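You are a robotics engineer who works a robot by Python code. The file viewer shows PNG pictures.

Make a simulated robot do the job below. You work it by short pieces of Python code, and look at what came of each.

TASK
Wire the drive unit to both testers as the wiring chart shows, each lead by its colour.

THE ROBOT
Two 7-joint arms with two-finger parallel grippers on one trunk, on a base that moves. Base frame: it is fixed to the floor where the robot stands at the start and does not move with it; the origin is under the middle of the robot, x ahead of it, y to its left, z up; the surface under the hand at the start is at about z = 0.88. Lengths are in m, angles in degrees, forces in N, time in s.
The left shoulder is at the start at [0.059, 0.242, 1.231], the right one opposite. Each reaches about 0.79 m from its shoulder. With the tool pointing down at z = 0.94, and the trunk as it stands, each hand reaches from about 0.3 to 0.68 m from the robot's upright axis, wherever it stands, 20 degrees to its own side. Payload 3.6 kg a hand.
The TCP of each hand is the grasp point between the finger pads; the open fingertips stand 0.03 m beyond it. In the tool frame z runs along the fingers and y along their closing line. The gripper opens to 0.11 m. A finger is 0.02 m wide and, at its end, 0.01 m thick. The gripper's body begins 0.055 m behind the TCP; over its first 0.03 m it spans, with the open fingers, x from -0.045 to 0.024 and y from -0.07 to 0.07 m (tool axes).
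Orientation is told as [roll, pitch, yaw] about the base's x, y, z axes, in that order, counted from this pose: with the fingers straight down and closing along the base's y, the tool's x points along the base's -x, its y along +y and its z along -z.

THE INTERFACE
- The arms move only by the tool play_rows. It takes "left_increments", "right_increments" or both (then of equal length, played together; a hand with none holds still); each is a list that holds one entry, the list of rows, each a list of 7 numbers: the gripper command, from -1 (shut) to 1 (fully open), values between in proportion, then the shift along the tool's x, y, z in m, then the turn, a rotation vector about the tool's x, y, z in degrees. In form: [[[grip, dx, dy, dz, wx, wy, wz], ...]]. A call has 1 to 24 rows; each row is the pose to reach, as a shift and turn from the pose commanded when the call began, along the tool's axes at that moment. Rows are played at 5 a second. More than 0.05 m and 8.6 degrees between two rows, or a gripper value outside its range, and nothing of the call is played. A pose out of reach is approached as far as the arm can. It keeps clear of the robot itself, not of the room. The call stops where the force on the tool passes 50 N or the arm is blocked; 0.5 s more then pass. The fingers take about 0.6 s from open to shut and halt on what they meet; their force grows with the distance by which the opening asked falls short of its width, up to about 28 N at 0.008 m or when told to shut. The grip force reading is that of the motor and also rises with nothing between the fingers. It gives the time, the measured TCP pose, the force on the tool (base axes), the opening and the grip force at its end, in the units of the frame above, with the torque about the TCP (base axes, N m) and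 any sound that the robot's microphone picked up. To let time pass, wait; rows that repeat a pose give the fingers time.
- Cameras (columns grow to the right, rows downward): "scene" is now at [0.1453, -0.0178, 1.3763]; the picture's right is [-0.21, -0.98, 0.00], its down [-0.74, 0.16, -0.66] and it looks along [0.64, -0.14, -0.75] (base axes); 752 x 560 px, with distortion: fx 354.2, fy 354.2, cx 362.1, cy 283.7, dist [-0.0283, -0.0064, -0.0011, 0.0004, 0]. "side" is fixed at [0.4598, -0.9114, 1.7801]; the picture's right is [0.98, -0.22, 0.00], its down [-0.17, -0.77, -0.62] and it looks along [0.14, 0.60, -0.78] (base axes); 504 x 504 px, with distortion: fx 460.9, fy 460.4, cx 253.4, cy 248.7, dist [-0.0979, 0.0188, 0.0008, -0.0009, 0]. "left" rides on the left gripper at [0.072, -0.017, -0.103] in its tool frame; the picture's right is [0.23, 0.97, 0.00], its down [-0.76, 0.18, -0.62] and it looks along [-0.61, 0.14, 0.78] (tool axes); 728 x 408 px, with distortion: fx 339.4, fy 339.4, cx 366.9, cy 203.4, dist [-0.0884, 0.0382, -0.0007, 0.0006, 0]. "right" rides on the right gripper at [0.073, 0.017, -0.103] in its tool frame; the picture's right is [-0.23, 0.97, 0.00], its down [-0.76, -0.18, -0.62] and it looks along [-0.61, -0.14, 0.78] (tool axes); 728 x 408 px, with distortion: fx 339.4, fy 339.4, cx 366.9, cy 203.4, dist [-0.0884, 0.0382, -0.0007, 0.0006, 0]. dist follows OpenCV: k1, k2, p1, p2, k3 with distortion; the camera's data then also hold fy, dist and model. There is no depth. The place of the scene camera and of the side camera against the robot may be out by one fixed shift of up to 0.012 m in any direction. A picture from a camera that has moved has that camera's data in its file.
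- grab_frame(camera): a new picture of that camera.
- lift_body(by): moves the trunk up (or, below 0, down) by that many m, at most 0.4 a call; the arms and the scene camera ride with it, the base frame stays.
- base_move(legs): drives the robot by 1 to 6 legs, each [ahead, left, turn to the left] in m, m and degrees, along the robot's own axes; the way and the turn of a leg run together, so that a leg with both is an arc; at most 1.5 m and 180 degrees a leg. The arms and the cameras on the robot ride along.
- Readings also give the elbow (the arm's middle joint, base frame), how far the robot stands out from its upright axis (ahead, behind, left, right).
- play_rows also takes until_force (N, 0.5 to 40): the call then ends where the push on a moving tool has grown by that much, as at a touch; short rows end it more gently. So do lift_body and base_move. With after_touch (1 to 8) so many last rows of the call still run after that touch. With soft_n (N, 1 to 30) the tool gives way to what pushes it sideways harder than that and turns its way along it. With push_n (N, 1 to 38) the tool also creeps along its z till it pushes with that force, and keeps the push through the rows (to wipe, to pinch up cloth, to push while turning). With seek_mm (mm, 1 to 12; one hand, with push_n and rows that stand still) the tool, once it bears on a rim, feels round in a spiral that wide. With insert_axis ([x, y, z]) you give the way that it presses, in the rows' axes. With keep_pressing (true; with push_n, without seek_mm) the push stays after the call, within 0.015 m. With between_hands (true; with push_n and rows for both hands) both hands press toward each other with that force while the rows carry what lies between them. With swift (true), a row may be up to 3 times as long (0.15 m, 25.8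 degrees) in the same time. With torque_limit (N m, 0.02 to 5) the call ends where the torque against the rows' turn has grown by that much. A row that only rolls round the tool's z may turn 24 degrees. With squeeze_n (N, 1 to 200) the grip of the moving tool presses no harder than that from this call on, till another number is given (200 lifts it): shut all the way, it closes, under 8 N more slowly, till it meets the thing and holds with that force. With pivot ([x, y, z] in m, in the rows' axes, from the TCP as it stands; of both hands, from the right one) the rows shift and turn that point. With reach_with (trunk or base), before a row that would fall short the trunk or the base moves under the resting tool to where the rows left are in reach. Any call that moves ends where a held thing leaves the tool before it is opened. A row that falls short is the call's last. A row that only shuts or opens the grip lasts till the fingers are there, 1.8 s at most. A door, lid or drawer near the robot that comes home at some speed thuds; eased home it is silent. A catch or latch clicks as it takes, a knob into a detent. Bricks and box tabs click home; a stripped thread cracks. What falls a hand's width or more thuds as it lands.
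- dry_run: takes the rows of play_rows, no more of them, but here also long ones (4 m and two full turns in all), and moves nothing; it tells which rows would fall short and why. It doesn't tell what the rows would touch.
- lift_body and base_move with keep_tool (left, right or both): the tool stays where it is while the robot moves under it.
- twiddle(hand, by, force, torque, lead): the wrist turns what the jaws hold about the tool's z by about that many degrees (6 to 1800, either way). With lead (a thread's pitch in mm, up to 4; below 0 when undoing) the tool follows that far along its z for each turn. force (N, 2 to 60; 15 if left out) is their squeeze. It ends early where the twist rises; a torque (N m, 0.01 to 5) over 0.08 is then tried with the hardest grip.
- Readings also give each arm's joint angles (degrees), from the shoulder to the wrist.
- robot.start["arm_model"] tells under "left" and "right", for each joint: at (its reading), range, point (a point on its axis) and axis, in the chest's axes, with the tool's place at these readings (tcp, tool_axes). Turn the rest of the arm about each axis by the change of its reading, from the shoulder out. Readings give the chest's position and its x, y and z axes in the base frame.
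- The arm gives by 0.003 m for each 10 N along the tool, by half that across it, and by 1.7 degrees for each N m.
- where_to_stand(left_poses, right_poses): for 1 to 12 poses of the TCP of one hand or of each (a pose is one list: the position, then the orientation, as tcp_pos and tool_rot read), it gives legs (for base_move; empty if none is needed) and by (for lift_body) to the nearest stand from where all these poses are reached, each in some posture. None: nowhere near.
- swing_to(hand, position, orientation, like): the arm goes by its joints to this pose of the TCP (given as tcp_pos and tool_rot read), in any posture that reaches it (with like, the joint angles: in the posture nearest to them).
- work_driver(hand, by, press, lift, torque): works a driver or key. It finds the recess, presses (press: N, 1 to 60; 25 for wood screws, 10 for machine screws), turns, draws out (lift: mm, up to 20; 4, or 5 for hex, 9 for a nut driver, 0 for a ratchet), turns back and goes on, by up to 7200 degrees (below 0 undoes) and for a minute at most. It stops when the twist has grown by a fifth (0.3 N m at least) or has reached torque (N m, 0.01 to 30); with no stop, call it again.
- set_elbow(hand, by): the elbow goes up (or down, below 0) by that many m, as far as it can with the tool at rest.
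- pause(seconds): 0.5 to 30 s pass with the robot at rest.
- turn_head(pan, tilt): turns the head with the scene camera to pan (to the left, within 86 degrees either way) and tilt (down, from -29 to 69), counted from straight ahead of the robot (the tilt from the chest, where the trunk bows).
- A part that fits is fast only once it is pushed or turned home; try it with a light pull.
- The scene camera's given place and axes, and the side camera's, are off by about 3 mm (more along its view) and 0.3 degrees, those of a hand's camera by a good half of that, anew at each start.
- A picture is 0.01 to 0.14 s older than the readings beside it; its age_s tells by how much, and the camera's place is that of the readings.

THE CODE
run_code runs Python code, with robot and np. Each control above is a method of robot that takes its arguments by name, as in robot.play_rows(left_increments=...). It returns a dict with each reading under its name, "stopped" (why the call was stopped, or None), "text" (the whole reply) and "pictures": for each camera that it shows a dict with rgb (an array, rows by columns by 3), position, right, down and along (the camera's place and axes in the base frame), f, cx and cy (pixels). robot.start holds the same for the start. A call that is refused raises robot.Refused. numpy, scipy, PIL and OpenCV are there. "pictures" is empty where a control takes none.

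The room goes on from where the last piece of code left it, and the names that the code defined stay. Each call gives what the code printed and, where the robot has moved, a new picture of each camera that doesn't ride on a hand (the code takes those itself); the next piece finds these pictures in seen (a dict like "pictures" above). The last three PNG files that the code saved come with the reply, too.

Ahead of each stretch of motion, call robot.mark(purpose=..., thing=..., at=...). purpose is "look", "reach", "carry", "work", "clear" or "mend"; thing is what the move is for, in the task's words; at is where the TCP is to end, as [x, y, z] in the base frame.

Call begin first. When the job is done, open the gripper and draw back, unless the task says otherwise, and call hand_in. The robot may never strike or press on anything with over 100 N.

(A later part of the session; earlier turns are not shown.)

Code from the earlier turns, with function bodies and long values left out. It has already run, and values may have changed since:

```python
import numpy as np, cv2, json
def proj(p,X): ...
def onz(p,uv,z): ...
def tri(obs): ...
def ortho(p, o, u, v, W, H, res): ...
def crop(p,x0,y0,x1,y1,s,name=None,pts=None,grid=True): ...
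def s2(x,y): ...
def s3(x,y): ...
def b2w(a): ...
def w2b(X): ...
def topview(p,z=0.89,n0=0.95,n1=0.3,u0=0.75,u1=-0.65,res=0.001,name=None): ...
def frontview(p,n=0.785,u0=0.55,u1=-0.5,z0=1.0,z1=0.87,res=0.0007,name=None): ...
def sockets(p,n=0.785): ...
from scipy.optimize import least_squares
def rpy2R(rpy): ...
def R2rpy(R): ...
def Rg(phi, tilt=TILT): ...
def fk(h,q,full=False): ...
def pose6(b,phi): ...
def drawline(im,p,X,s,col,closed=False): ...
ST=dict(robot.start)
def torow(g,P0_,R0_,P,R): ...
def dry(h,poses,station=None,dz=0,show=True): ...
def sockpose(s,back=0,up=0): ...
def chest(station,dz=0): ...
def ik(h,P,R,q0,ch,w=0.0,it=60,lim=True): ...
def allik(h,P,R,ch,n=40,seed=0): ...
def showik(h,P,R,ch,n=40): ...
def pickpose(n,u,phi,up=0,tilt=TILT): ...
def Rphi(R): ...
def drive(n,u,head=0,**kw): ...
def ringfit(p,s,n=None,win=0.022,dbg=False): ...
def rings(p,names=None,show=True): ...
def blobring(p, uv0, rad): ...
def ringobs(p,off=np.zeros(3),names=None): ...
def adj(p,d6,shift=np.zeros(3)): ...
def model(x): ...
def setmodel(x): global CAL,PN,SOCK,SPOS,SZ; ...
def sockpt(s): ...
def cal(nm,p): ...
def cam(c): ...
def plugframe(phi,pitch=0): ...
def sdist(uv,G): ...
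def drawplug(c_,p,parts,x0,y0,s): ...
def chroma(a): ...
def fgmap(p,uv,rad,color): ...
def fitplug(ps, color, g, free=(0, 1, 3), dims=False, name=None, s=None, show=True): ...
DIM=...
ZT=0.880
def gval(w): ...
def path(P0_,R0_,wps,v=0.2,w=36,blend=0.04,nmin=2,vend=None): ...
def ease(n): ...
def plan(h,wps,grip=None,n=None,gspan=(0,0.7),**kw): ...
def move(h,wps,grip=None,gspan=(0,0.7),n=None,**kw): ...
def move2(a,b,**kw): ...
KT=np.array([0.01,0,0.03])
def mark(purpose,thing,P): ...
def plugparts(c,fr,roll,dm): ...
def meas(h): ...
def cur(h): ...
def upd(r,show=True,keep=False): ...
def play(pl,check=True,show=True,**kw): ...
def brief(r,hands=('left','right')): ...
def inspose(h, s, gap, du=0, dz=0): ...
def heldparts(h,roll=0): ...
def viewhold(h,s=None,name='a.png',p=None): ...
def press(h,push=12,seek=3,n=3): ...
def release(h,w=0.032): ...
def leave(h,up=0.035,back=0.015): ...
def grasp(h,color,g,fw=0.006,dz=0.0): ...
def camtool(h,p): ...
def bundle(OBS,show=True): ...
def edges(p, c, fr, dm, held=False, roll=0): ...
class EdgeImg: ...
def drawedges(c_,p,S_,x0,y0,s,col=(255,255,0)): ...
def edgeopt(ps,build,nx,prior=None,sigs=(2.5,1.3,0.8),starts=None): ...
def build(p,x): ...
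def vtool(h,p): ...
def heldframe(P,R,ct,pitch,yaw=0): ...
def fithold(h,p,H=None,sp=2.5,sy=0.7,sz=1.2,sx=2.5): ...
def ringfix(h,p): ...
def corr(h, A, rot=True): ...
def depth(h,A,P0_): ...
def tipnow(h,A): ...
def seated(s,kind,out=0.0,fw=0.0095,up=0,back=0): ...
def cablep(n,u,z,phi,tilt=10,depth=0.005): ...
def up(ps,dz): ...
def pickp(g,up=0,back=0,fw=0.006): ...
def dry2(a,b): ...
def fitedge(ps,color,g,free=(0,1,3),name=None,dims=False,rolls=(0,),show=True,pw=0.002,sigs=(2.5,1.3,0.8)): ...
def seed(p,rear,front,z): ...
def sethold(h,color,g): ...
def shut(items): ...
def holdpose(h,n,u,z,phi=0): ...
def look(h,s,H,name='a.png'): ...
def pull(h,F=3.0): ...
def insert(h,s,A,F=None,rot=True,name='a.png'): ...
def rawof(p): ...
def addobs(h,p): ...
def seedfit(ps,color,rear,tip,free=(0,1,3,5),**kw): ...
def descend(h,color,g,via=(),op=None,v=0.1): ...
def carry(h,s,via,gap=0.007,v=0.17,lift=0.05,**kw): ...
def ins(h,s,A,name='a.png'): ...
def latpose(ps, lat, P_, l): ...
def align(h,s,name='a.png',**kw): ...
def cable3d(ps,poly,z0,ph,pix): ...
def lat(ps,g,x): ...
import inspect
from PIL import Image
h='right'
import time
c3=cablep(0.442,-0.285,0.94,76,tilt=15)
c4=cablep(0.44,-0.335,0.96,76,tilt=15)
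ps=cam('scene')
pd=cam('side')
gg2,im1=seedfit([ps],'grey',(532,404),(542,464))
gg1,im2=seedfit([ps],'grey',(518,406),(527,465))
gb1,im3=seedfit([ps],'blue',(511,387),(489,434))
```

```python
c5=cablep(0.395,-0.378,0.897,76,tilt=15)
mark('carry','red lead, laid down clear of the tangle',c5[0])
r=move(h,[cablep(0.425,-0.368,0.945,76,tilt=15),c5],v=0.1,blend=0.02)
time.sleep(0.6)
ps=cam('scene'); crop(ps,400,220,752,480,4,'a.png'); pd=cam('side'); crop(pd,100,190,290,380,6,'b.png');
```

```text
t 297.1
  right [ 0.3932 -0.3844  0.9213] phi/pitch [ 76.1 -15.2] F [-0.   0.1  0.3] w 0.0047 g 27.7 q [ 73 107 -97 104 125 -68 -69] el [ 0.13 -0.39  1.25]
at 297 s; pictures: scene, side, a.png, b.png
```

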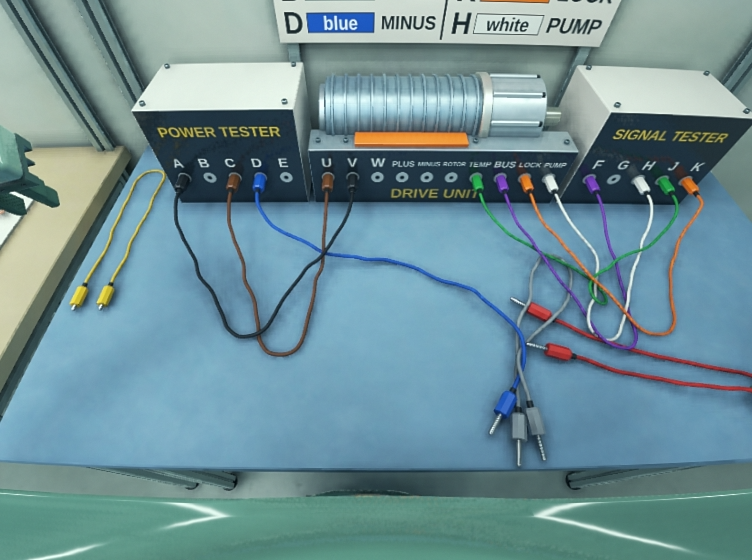

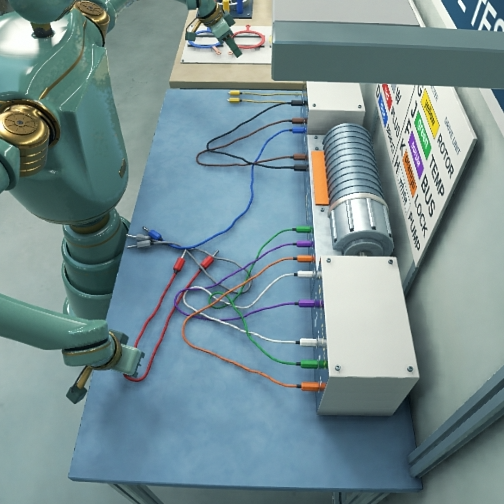

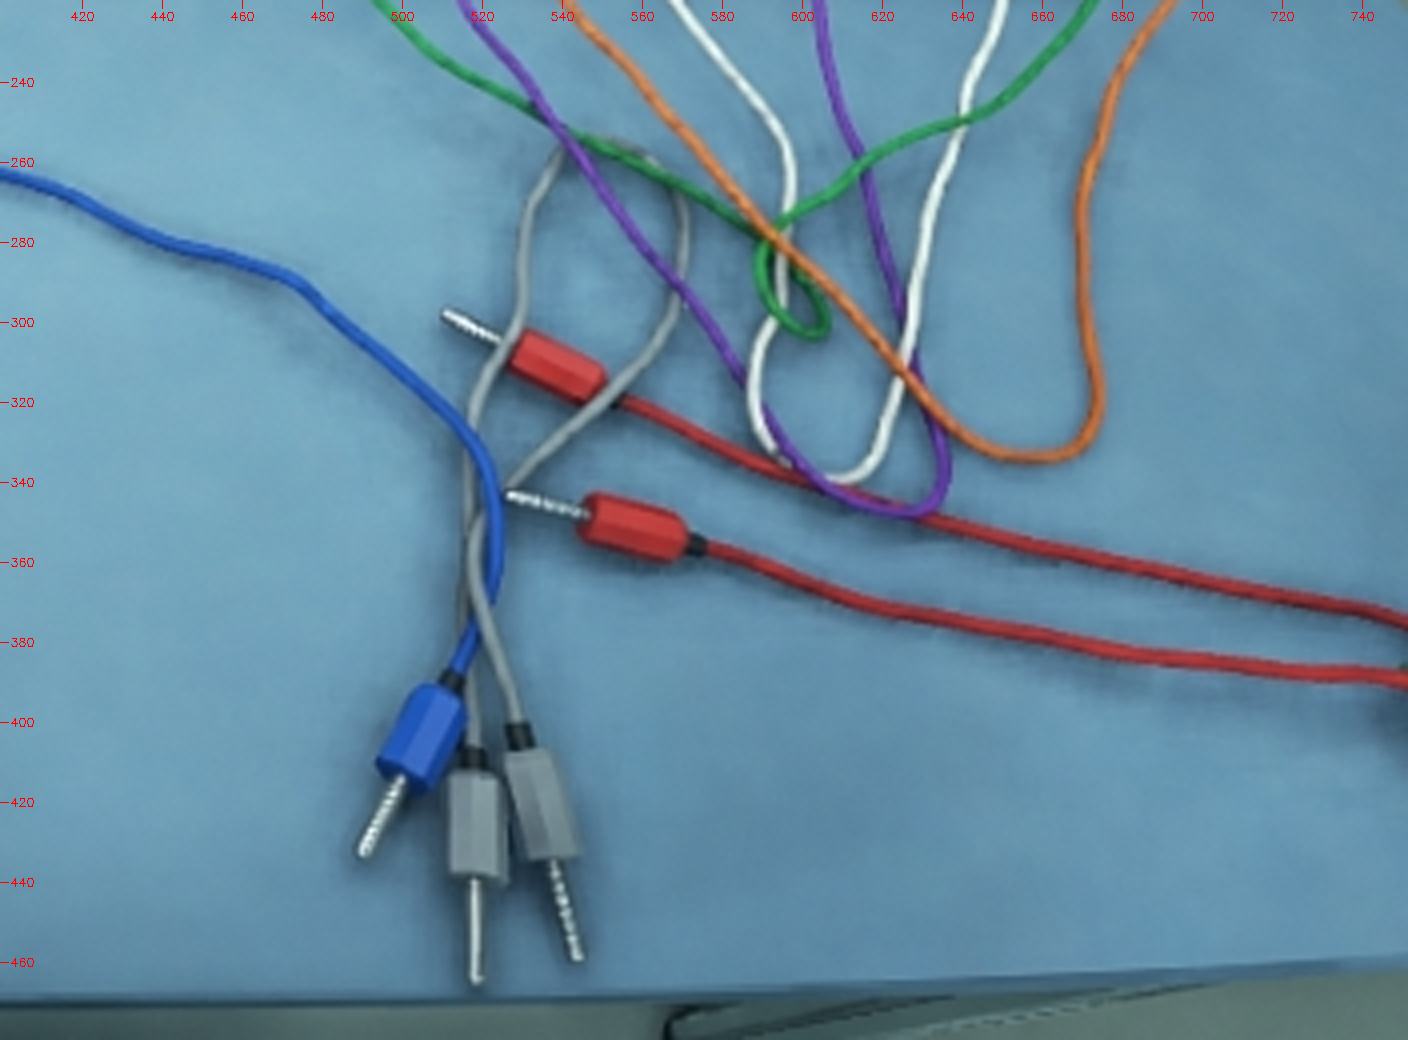

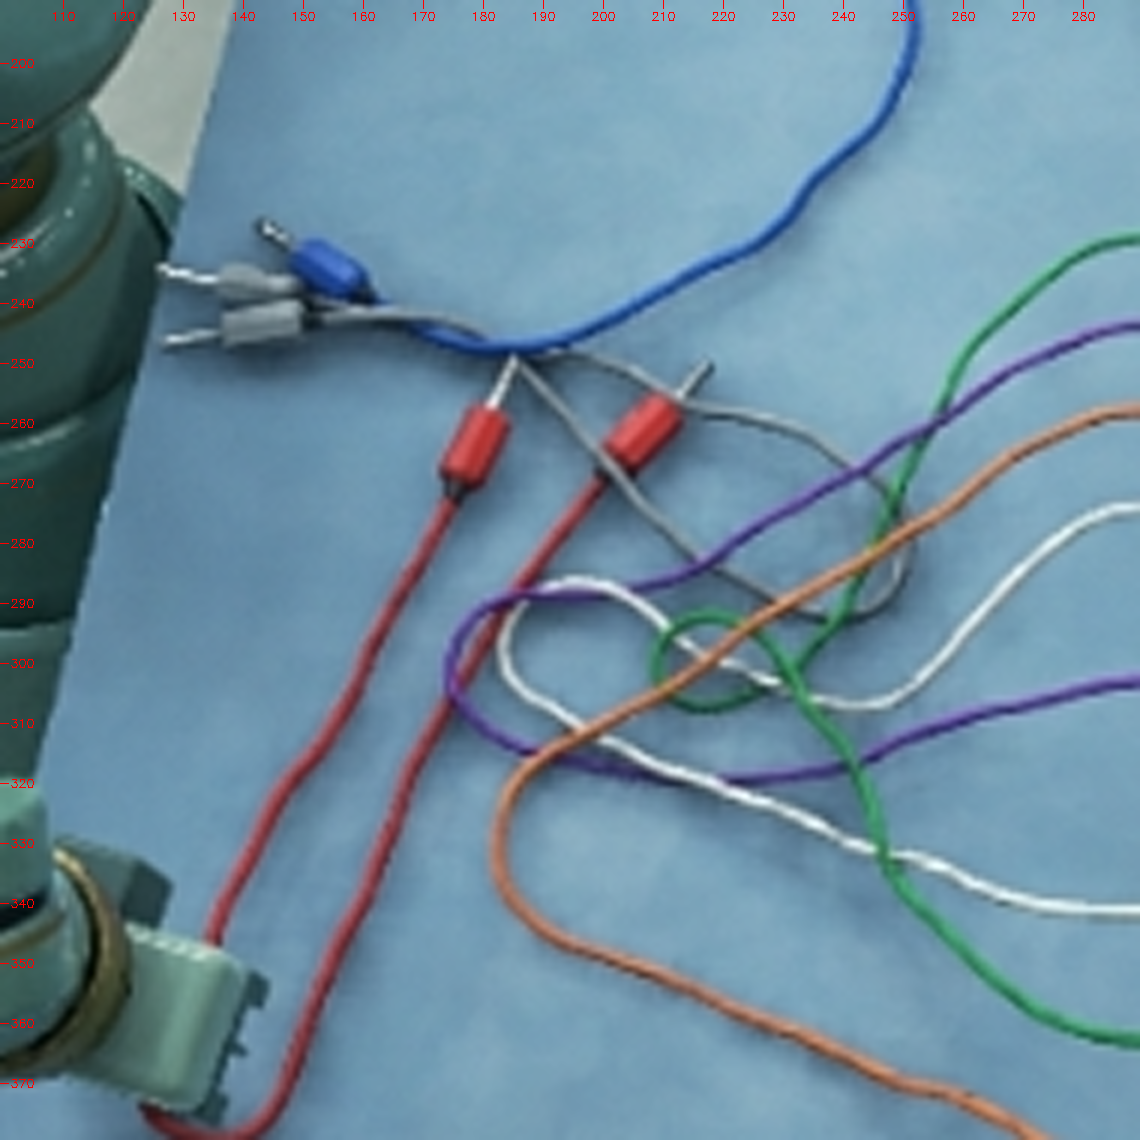

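```python
gg2,im1=seedfit([ps],'grey',(529,401),(544,459))
gg1,im2=seedfit([ps],'grey',(518,406),(519,465))
gb1,im3=seedfit([ps],'blue',(512,387),(490,433))
Image.fromarray(np.hstack([im1,im2,im3])).save('a.png')
gg2[3]%=360; gg1[3]%=360
g=gg2.copy()
wps=[leave('right',.06,0),(b2w([0.42,-0.22,1.02]),Rg(135,25)),pickp(g,0.05,0.02)]
dry('right',wps+[pickp(g),pickp(g,0.05),(b2w([0.40,0.08,1.0]),Rg(120)),(b2w([0.52,0.14,1.05]),Rg(50)),seated('W','pow',out=0.06)])
ch=(np.array(ST['chest position']),np.array(ST['chest axes']).T) 
showik('right',*pickp(g),chest((0.135,0.157)))
```

```text
seed [   0.3749   -0.0574    0.8888 -179.028     0.        0.    ]
grey edge [   0.3733   -0.057     0.8888 -176.136     0.        3.1859] score 0.95 
seed [  0.3676  -0.0357   0.8888 168.0396   0.       0.    ]
grey edge [  0.3662  -0.0356   0.8888 169.0758   0.      19.5552] score 1.06 
seed [  0.3971  -0.0247   0.8888 145.0302   0.       0.    ]
blue edge [  0.3953  -0.0253   0.8888 143.7232   0.      22.1543] score 1.08 
every row is in reach
   branch 1 n 7 best [  60.   52.  -81.  125. -132.  120.   28.] margin 19 elbow [ 0.37 -0.31  1.11] elz range 1.05 1.21
   branch -1 n 3 best [  42.   48.  -59.  125.  140. -144.  -55.] margin 19 elbow [ 0.34 -0.3   1.05] elz range 1.03 1.25
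at 297 s; pictures: scene, side, a.png
```

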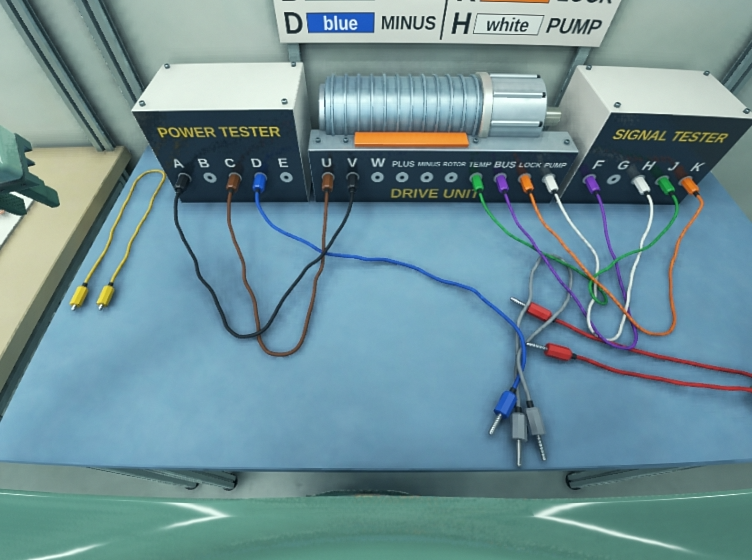

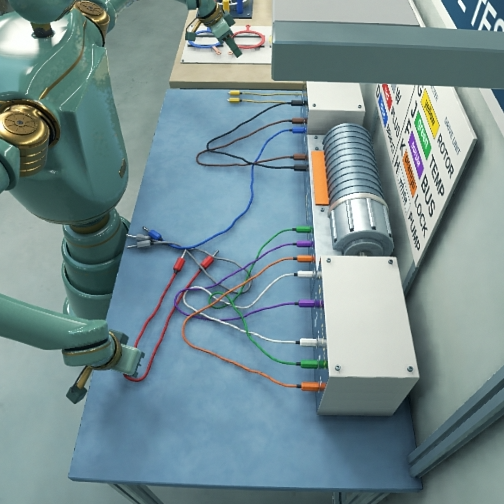

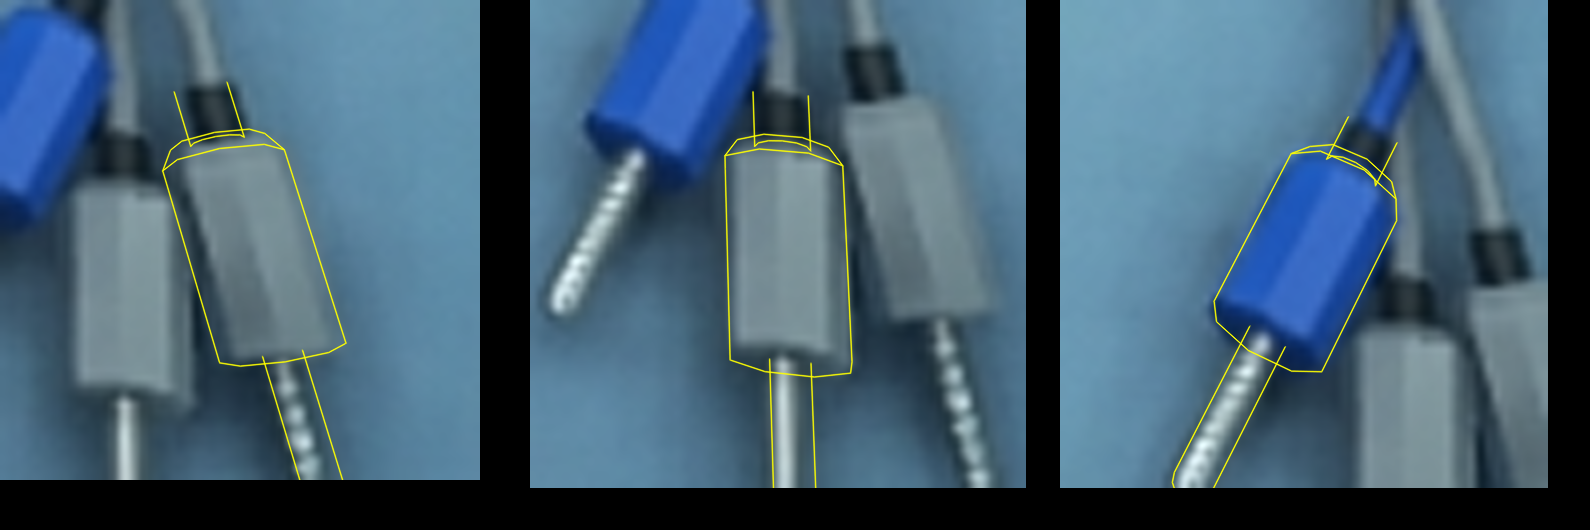

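```python
h='right'
mark('clear','red lead',leave(h,.06,0)[0]); release(h,0.022)
mark('reach','grey lead',pickp(g)[0])
r=move(h,wps,v=0.22,w=40,grip=gval(0.026))
p=cam(h); ps=cam('scene')
g2_,im1=fitedge([p],'grey',gg2,free=(0,1,3,5),sigs=(4,2,1),dims=True)
g1_,im2=fitedge([p],'grey',gg1,free=(0,1,3,5),sigs=(4,2,1),dims=True)
Image.fromarray(np.hstack([im1,im2])).save('a.png'); crop(p,250,0,500,190,6,'b.png');
```

```text
t 301.6
  right [ 0.4057 -0.0546  0.9617] phi/pitch [-176.    0.] F [-0.1  0.1 -0.1] w 0.0256 g 0.0 q [  74   53  -85  126  141 -122  -68] el [ 0.39 -0.31  1.15]
grey edge [  0.373   -0.0571   0.8888 186.6933   0.       5.6961] score 0.59 {'L': np.float64(0.0329), 'r': np.float64(0.01), 'Lp': np.float64(0.0261)}
grey edge [  0.3632  -0.034    0.8888 176.5207   0.      17.0488] score 0.72 {'L': np.float64(0.0308), 'r': np.float64(0.0089), 'Lp': np.float64(0.0321)}
at 302 s; pictures: scene, side, a.png, b.png
```

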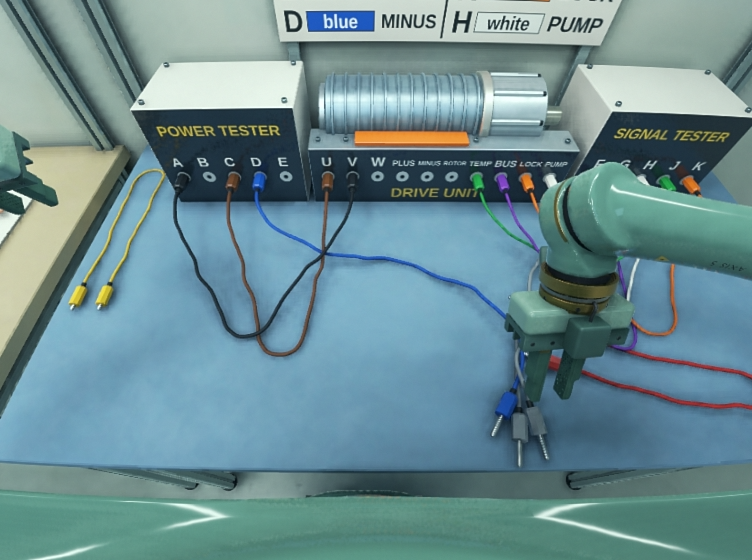

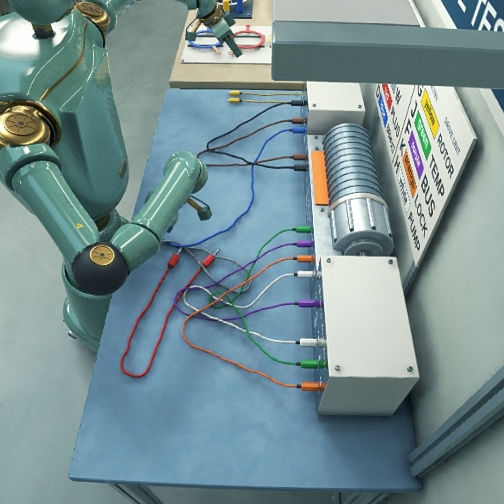

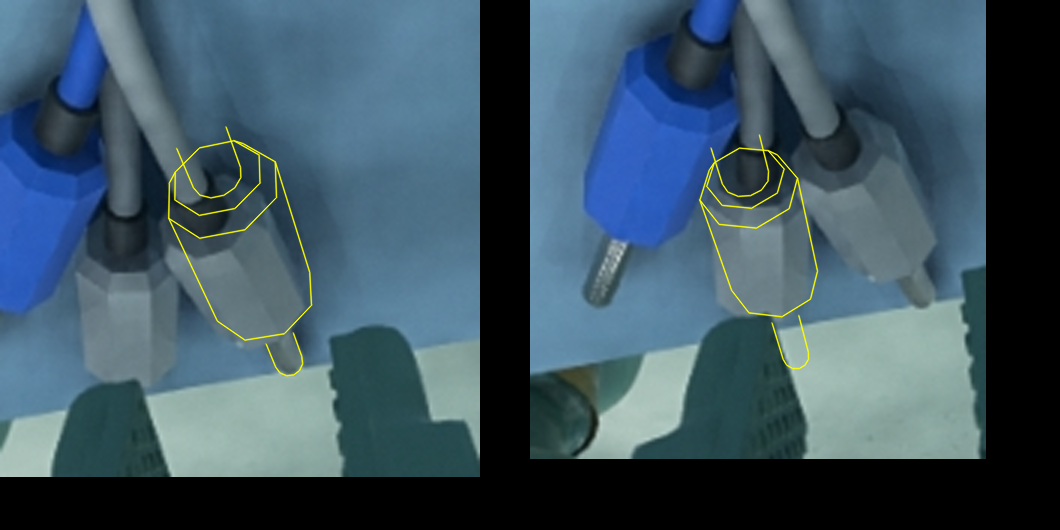

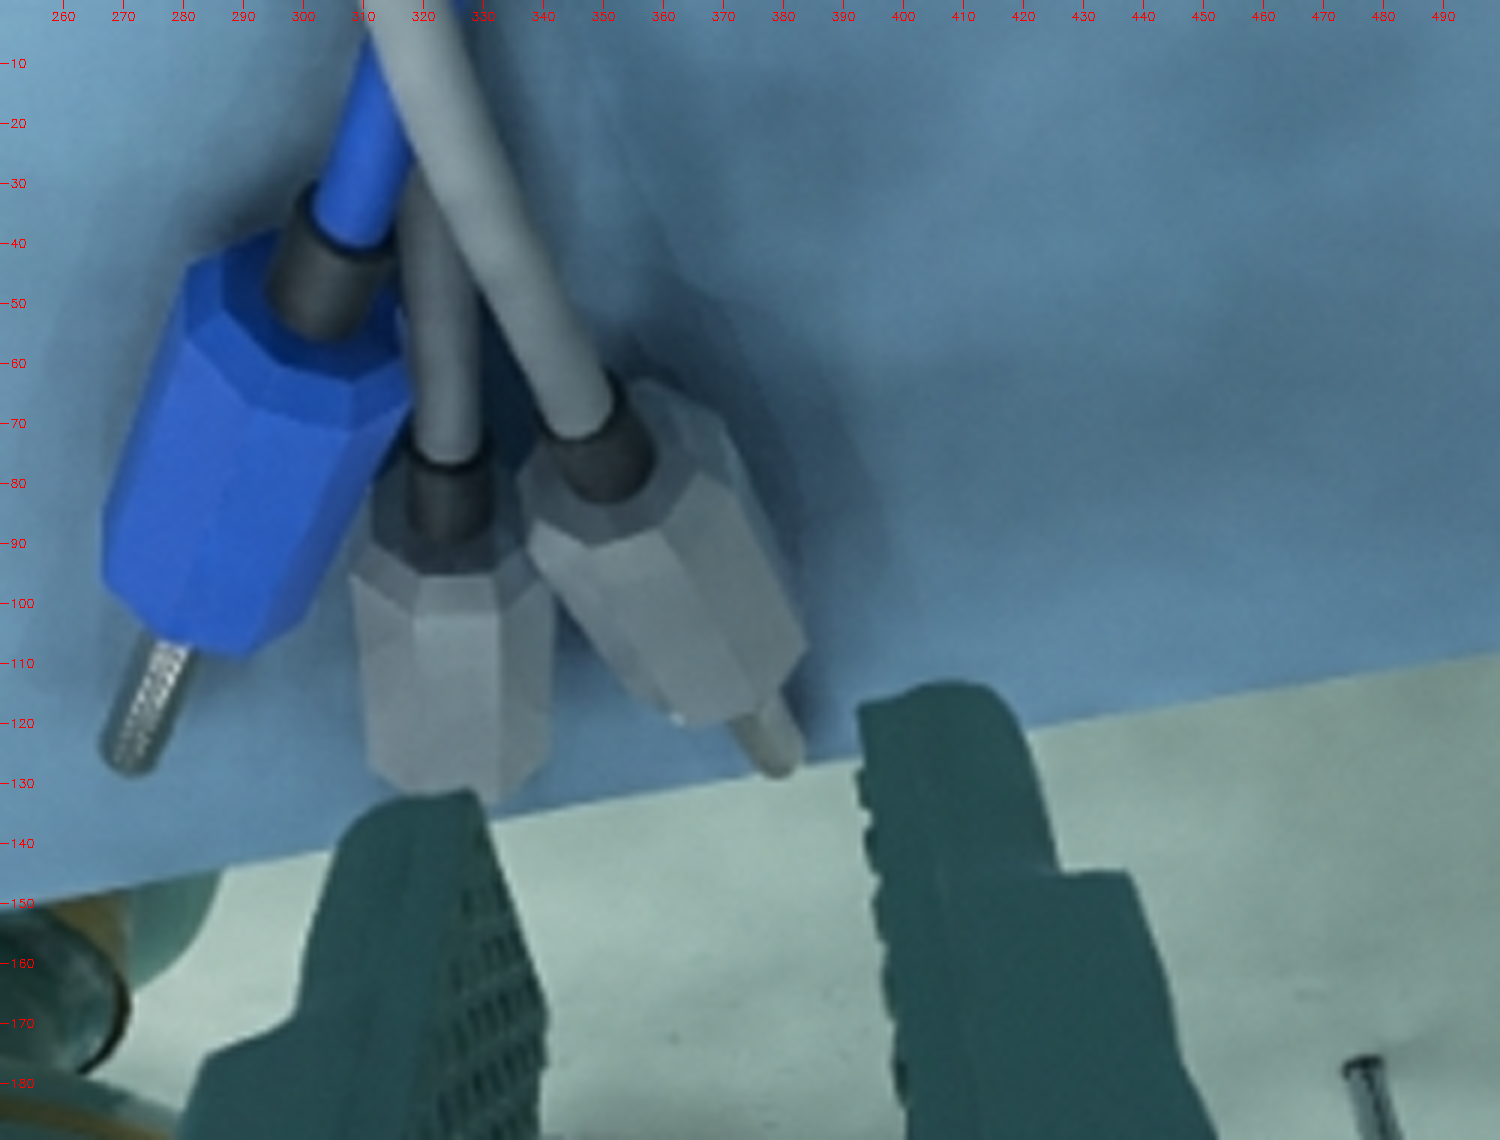

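```python
def multifit(ps_,color,g,starts,**kw):
    import io,contextlib,re
    out=[]
    for d in starts:
        f=io.StringIO()
        with contextlib.redirect_stdout(f): gg,im=fitedge(ps_,color,np.array(g,float)+np.array(d),**kw)
        t=f.getvalue(); out.append((float(re.search(r'score ([\d.]+)',t).group(1)),t,gg,im))
    out.sort(key=lambda x:-x[0])
    for o in out[:3]: print(o[1].strip().replace('\n',' '))
    return out[0][2],out[0][3]
st=[(dn,0,dz,dp,pt,ro) for dn in(0,-0.003) for dz,pt in((0,0),(0.002,-8)) for dp in(0,4) for ro in(0,20,-20)]
ga,im1=multifit([p],'grey',[0.372,-0.056,0.8885,184,0,0],st,free=(0,1,3,4,5),sigs=(2.5,1.5,1),dims=True)
st=[(dn,0,0,dp,0,ro) for dn in(0,-0.003) for dp in(0,3) for ro in(0,20,-20)]
gb,im2=multifit([p],'grey',[0.363,-0.035,0.888,168,0,0],st,free=(0,1,3,5),sigs=(2.5,1.5,1),dims=True)
Image.fromarray(np.hstack([im1,im2])).save('a.png')
print(np.round(w2b(tri(ps,(529,401),p,(346,70))),4) if True else '')
```

```text
grey edge [  0.3697  -0.0549   0.8905 188.9043  -9.4797  -2.7279] score 0.86 {'L': np.float64(0.033), 'r': np.float64(0.0099), 'Lp': np.float64(0.0317)}
grey edge [  0.3673  -0.0548   0.8885 189.0764  -8.9062  -2.5911] score 0.85 {'L': np.float64(0.0328), 'r': np.float64(0.01), 'Lp': np.float64(0.0317)}
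grey edge [  0.3697  -0.0549   0.8905 188.951   -9.3099  -2.8181] score 0.85 {'L': np.float64(0.0328), 'r': np.float64(0.0099), 'Lp': np.float64(0.0315)}
grey edge [  0.3617  -0.0336   0.888  169.181    0.     -31.1651] score 0.75 {'L': np.float64(0.0313), 'r': np.float64(0.0092), 'Lp': np.float64(0.0342)}
grey edge [  0.3616  -0.0337   0.888  168.9578   0.     -20.392 ] score 0.75 {'L': np.float64(0.0321), 'r': np.float64(0.0094), 'Lp': np.float64(0.0336)}
grey edge [  0.3619  -0.0335   0.888  169.3791   0.     -36.6569] score 0.75 {'L': np.float64(0.0313), 'r': np.float64(0.0093), 'Lp': np.float64(0.0343)}
Traceback (most recent call last):
  File "code113", line 16, in <module>
    print(np.round(w2b(tri(ps,(529,401),p,(346,70))),4) if True else '')
                       ~~~^^^^^^^^^^^^^^^^^^^^^^^^^
TypeError: tri() takes 1 positional argument but 4 were given
at 302 s; pictures: a.png
```

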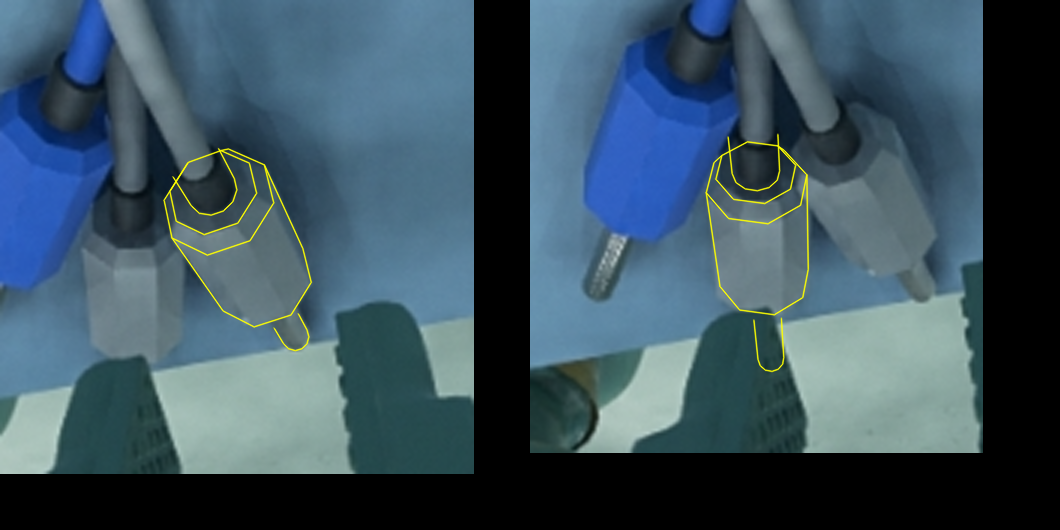

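```python
crop(p,295,50,395,140,14,'a.png');
im=np.array(Image.open('a.png')).astype(float); im=np.clip((im-60)*2.6,0,255).astype(np.uint8); Image.fromarray(im).save('a.png')
```

```text
at 302 s; pictures: a.png
```

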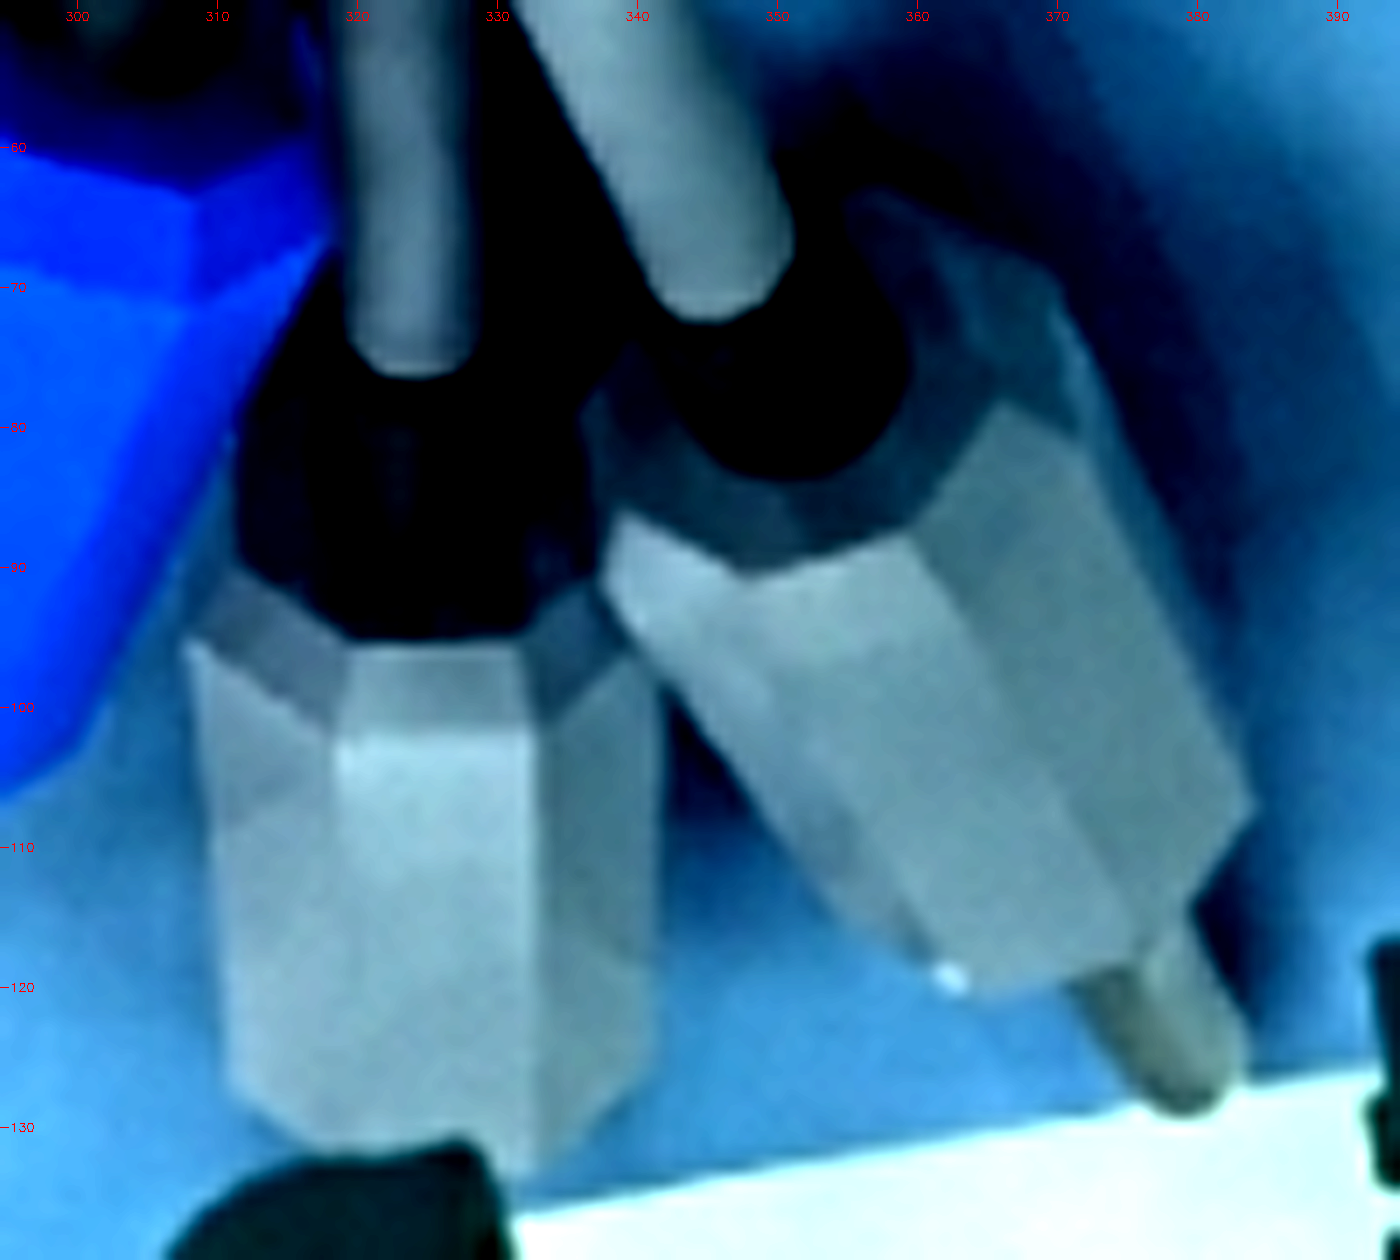

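```python
def cpx(d,o=(295,50),s=14): return {k:np.array([o[0]+v[0]/s-0.5,o[1]+v[1]/s-0.5]) for k,v in d.items()}
V1=cpx(dict(C0=(600,575),C1=(520,645),C2=(350,642),C3=(235,570),B1=(535,732),B2=(337,735),B3=(185,648),A0=(657,1060),A1=(535,1185),A3=(230,1085)))
V2=cpx(dict(C0=(1003,400),C1=(910,535),C2=(750,575),C3=(620,510),C7=(935,265),B0=(1080,445),B7=(1052,275),B1=(955,630),A0=(1257,800),A1=(1140,960),A2=(985,997),A3=(850,920)))
def verts(g,dm):
    d,l,w=plugframe(g[3],g[4]); c=b2w(g[:3]); a=np.radians(g[5]+22.5+45*np.arange(8)); oc=np.outer(np.cos(a),l)+np.outer(np.sin(a),w); Lh=dm['L']/2
    return dict(A=c+d*Lh+oc*dm['r'],B=c-d*(Lh-dm['ch'])+oc*dm['r'],C=c-d*Lh+oc*dm['r']*dm['k'],T=[c+d*(Lh+dm['Lp'])])
def res(x):
    dm=dict(DIM['pow']); dm['r']=x[12]; dm['L']=x[13]; out=[]
    for g_,V in((x[:6],V1),(x[6:12],V2)):
        vv=verts(g_,dm)
        for k,uv in V.items(): out+=list(proj(p,vv[k[0]][int(k[1])])[0]-uv)
        out.append((min(vv['A'][:,2].min(),vv['B'][:,2].min())-ZT)*2000)
    return np.array(out)
o=least_squares(res,[0.362,-0.034,0.8885,169,0,0,0.369,-0.055,0.89,188,-8,0,0.0095,0.033],x_scale=[.001,.001,.001,3,3,5]*2+[.0005,.001])
print(np.round(o.x[:6],4),np.round(o.x[6:12],4),o.x[12:],np.round(o.fun,1))
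gg1=o.x[:6].copy(); gg2=o.x[6:12].copy()
gb1,im=multifit([p],'blue',[0.392,-0.024,0.889,145,0,0],[(0,0,dz,0,pt,ro) for dz,pt in((0,0),(0.002,-8)) for ro in(0,20,-20)],free=(0,1,3,4,5),sigs=(4,2,1),dims=True)
Image.fromarray(im).save('a.png')
```

```text
[  0.3633  -0.0338   0.8893 167.4655   1.5556   0.5715] [  0.3702  -0.055    0.891  190.0953  -7.9422   0.1648] [0.0097 0.0306] [ 0.8 -1.3 -0.8 -0.1  0.1  0.5  0.1 -0.1 -0.1  0.5 -0.1  0.8  0.3 -0.4 -0.5  0.7  0.1 -0.7  0.2  0.2 -0.  -0.7  0.  -0.6 -0.1 -0.2  0.5  0.4  0.5  2.4 -0.2
 -0.5  0.3 -0.8 -0.1  0.1 -0.9 -0.2  0.2  0.9 -0.7 -0.3  0.2 -0.5  0.1  0. ]
blue edge [  0.3911  -0.0236   0.889  145.8516  -2.3463  48.7828] score 0.95 {'L': np.float64(0.0333), 'r': np.float64(0.0098), 'Lp': np.float64(0.0334)}
blue edge [  0.391   -0.0236   0.889  145.7258  -1.974    3.1142] score 0.95 {'L': np.float64(0.0332), 'r': np.float64(0.0098), 'Lp': np.float64(0.0329)}
blue edge [  0.393   -0.0243   0.891  146.0574  -3.1928  -0.3658] score 0.95 {'L': np.float64(0.0335), 'r': np.float64(0.0096), 'Lp': np.float64(0.0335)}
at 302 s; pictures: a.png
```

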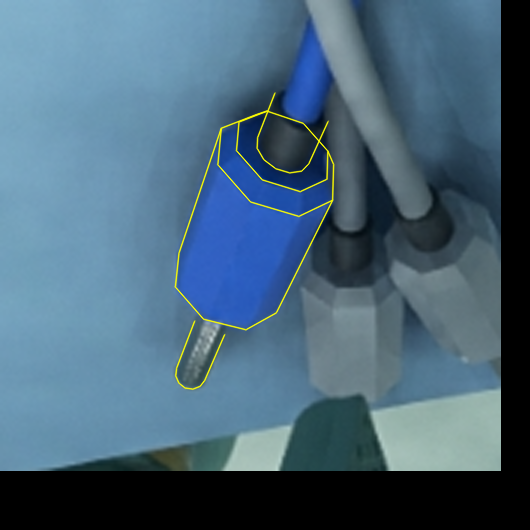

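```python
g=gg2.copy(); d2,l2,_=plugframe(g[3]); w=0.030
def fpose(g,x,pady,z,w,phi,tilt,side=-1):
    # lowest corner of one finger's pad at (x,pady) in the plug's frame, z over the table
    d,l,_=plugframe(g[3]); R=Rg(phi,tilt); K_=b2w([g[0],g[1],ZT+z])+d*x+l*pady
    return K_-side*plugframe(phi)[1]*w/2-R@KT,R
sw=[fpose(g,0.011,-0.0118,0.026,w,194,22),fpose(g,0.011,-0.0105,0.018,w,194,22),fpose(g,0.011,-0.0035,0.0105,w,194,22),fpose(g,0.010,0.004,0.004,w,196,22),fpose(g,0.009,0.011,0.002,w,198,22)]
t=dry(h,sw+[fpose(g,-0.006,0.006,0.002,w,205,22)])
if 'every' in t:
    r=move(h,[up(sw[0],0.012),sw[0]],v=0.1,grip=gval(w),blend=0.01,show=False)
    r=move(h,sw[1:],n=6,blend=0.002,until_force=3)
    p=cam(h); crop(p,250,30,500,220,6,'b.png');
```

```text
every row is in reach
t 305.0
  right [ 0.3707 -0.0814  0.9126] phi/pitch [-162.2   -8.1] F [-0.5  0.6  0.2] w 0.0297 g 0.2 q [  62   58  -84  136  120 -120  -79] el [ 0.35 -0.33  1.12]
at 305 s; pictures: scene, side, b.png
```

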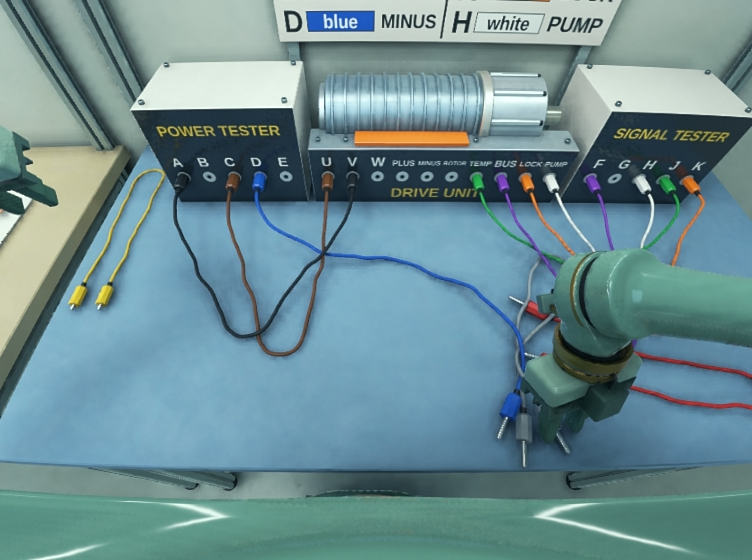

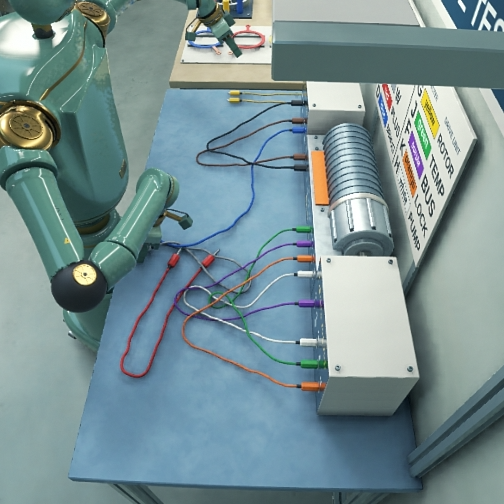

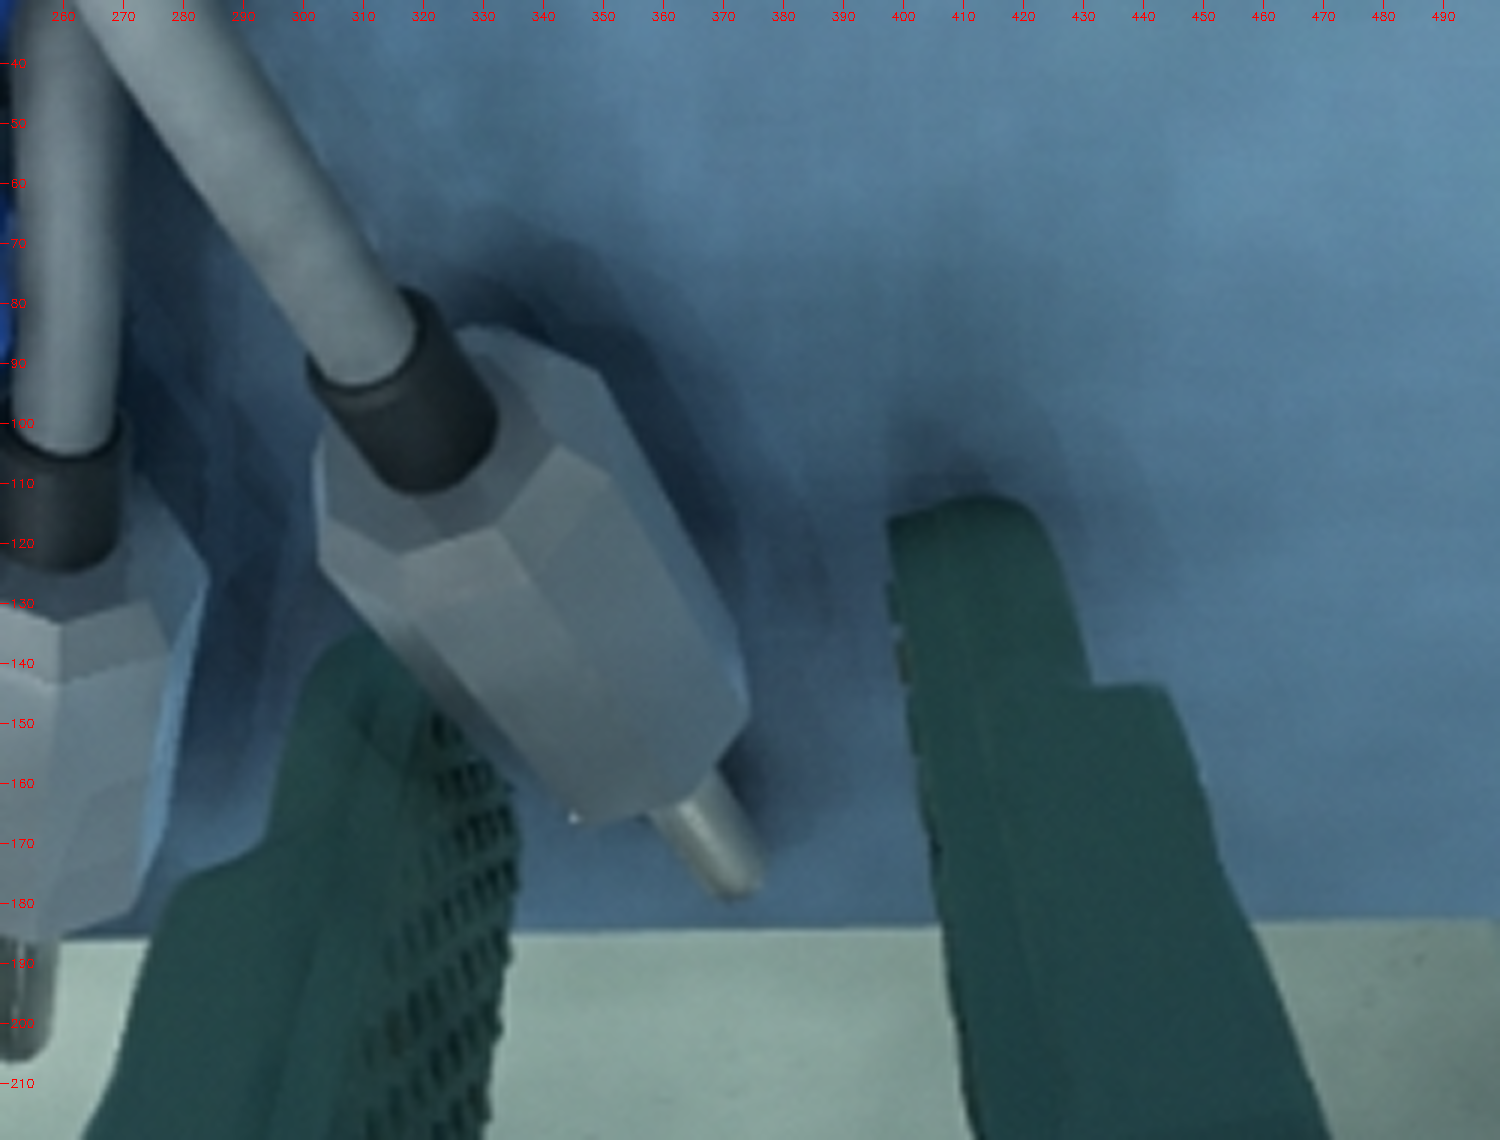

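```python
def vfit(p,V,g0,L=0.031,r=0.0096,rest=True):
    dm=dict(DIM['pow']); dm['r']=r; dm['L']=L
    def res(x):
        vv=verts(x,dm); out=[]
        for k,uv in V.items(): out+=list(proj(p,vv[k[0]][int(k[1])])[0]-uv)
        if rest: out.append((min(vv['A'][:,2].min(),vv['B'][:,2].min())-ZT)*2000)
        return np.array(out)
    o=least_squares(res,g0,x_scale=[.001,.001,.001,3,3,5]); print(np.round(o.x,4),'rms %.2f'%np.sqrt((o.fun**2).mean())); return o.x
V2=cpx(dict(C0=(560,445),C1=(497,528),C2=(403,553),C3=(328,517),B0=(610,480),B7=(600,372),B1=(535,590),B3=(320,565),A0=(748,715),A1=(668,808),A2=(590,825)),(250,30),6)
V1=cpx(dict(C0=(150,600),C1=(60,625),B0=(168,663),B1=(58,683),B7=(207,575),A0=(135,905),A1=(45,940)),(250,30),6)
gg2=vfit(p,V2,[0.374,-0.074,0.891,205,-8,0]); gg1=vfit(p,V1,[0.363,-0.04,0.889,172,0,0])
vfit(p,V2,gg2,rest=False)
d2,l2,_=plugframe(gg2[3]); c2_=b2w(gg2[:3]); v1=verts(gg1,DIM['pow'])
for k in 'ABC': print(k,np.round([[(x-c2_)@d2,(x-c2_)@l2,x[2]-ZT] for x in v1[k][[7,0,1]]],4).tolist())
P,R=meas(h); K_=P+R@KT-plugframe(198)[1]*0.015; print('pad corner',np.round([(K_-c2_)@d2,(K_-c2_)@l2,K_[2]-ZT],4))
```

```text
[  0.3762  -0.0725   0.8911 202.9071  -8.529    0.2843] rms 0.75
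[  0.3641  -0.0402   0.8895 168.146   -0.2912  15.8902] rms 0.52
[  0.3763  -0.0725   0.8911 202.8979  -8.5439   0.2766] rms 0.77
A [[0.0175, -0.0361, 0.0083], [0.0164, -0.0378, 0.0153], [0.0128, -0.043, 0.0188]]
B [[-0.0071, -0.019, 0.0085], [-0.0083, -0.0207, 0.0154], [-0.0119, -0.0259, 0.019]]
C [[-0.0108, -0.019, 0.0087], [-0.0117, -0.0203, 0.0142], [-0.0145, -0.0244, 0.0169]]
pad corner [ 0.0092 -0.0091  0.001 ]
at 305 s; pictures: none, as the robot has not moved
```

```python
g=gg2.copy(); w=0.025
r=move(h,[fpose(g,0.004,-0.0055,0.002,0.028,201,21.5),fpose(g,-0.0055,-0.0055,0.0025,w,204,21.5)],grip=gval(w),n=4,blend=0.002,until_force=3)
p=cam(h); crop(p,250,30,500,220,6,'b.png');
g0=g.copy(); g0[:2]+=w2b(l2*0.004)[:2]
DIM['pow']['L']=0.033
g3,im=multifit([p],'grey',g0,[(0,0,0,dp,0,ro) for dp in(0,4) for ro in(0,15,-15)],free=(0,1,3,4,5),sigs=(4,2,1),dims=True); Image.fromarray(im).save('a.png')
```

```text
t 306.2
  right [ 0.387  -0.0754  0.9141] phi/pitch [-156.3   -8.3] F [-0.   0.2  0.9] w 0.0256 g 0.1 q [  64   55  -85  133  122 -123  -82] el [ 0.36 -0.33  1.12]
grey edge [  0.3799  -0.0746   0.8911 205.5469  -6.8588  -0.1321] score 0.89 {'L': np.float64(0.0303), 'r': np.float64(0.0097), 'Lp': np.float64(0.0289)}
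grey edge [  0.3799  -0.0746   0.8911 205.5394  -6.9963   0.1098] score 0.89 {'L': np.float64(0.0304), 'r': np.float64(0.0097), 'Lp': np.float64(0.0292)}
grey edge [  0.38    -0.0747   0.8911 205.4083  -7.3388  -3.5991] score 0.89 {'L': np.float64(0.0307), 'r': np.float64(0.0098), 'Lp': np.float64(0.0295)}
at 306 s; pictures: scene, side, b.png, a.png
```

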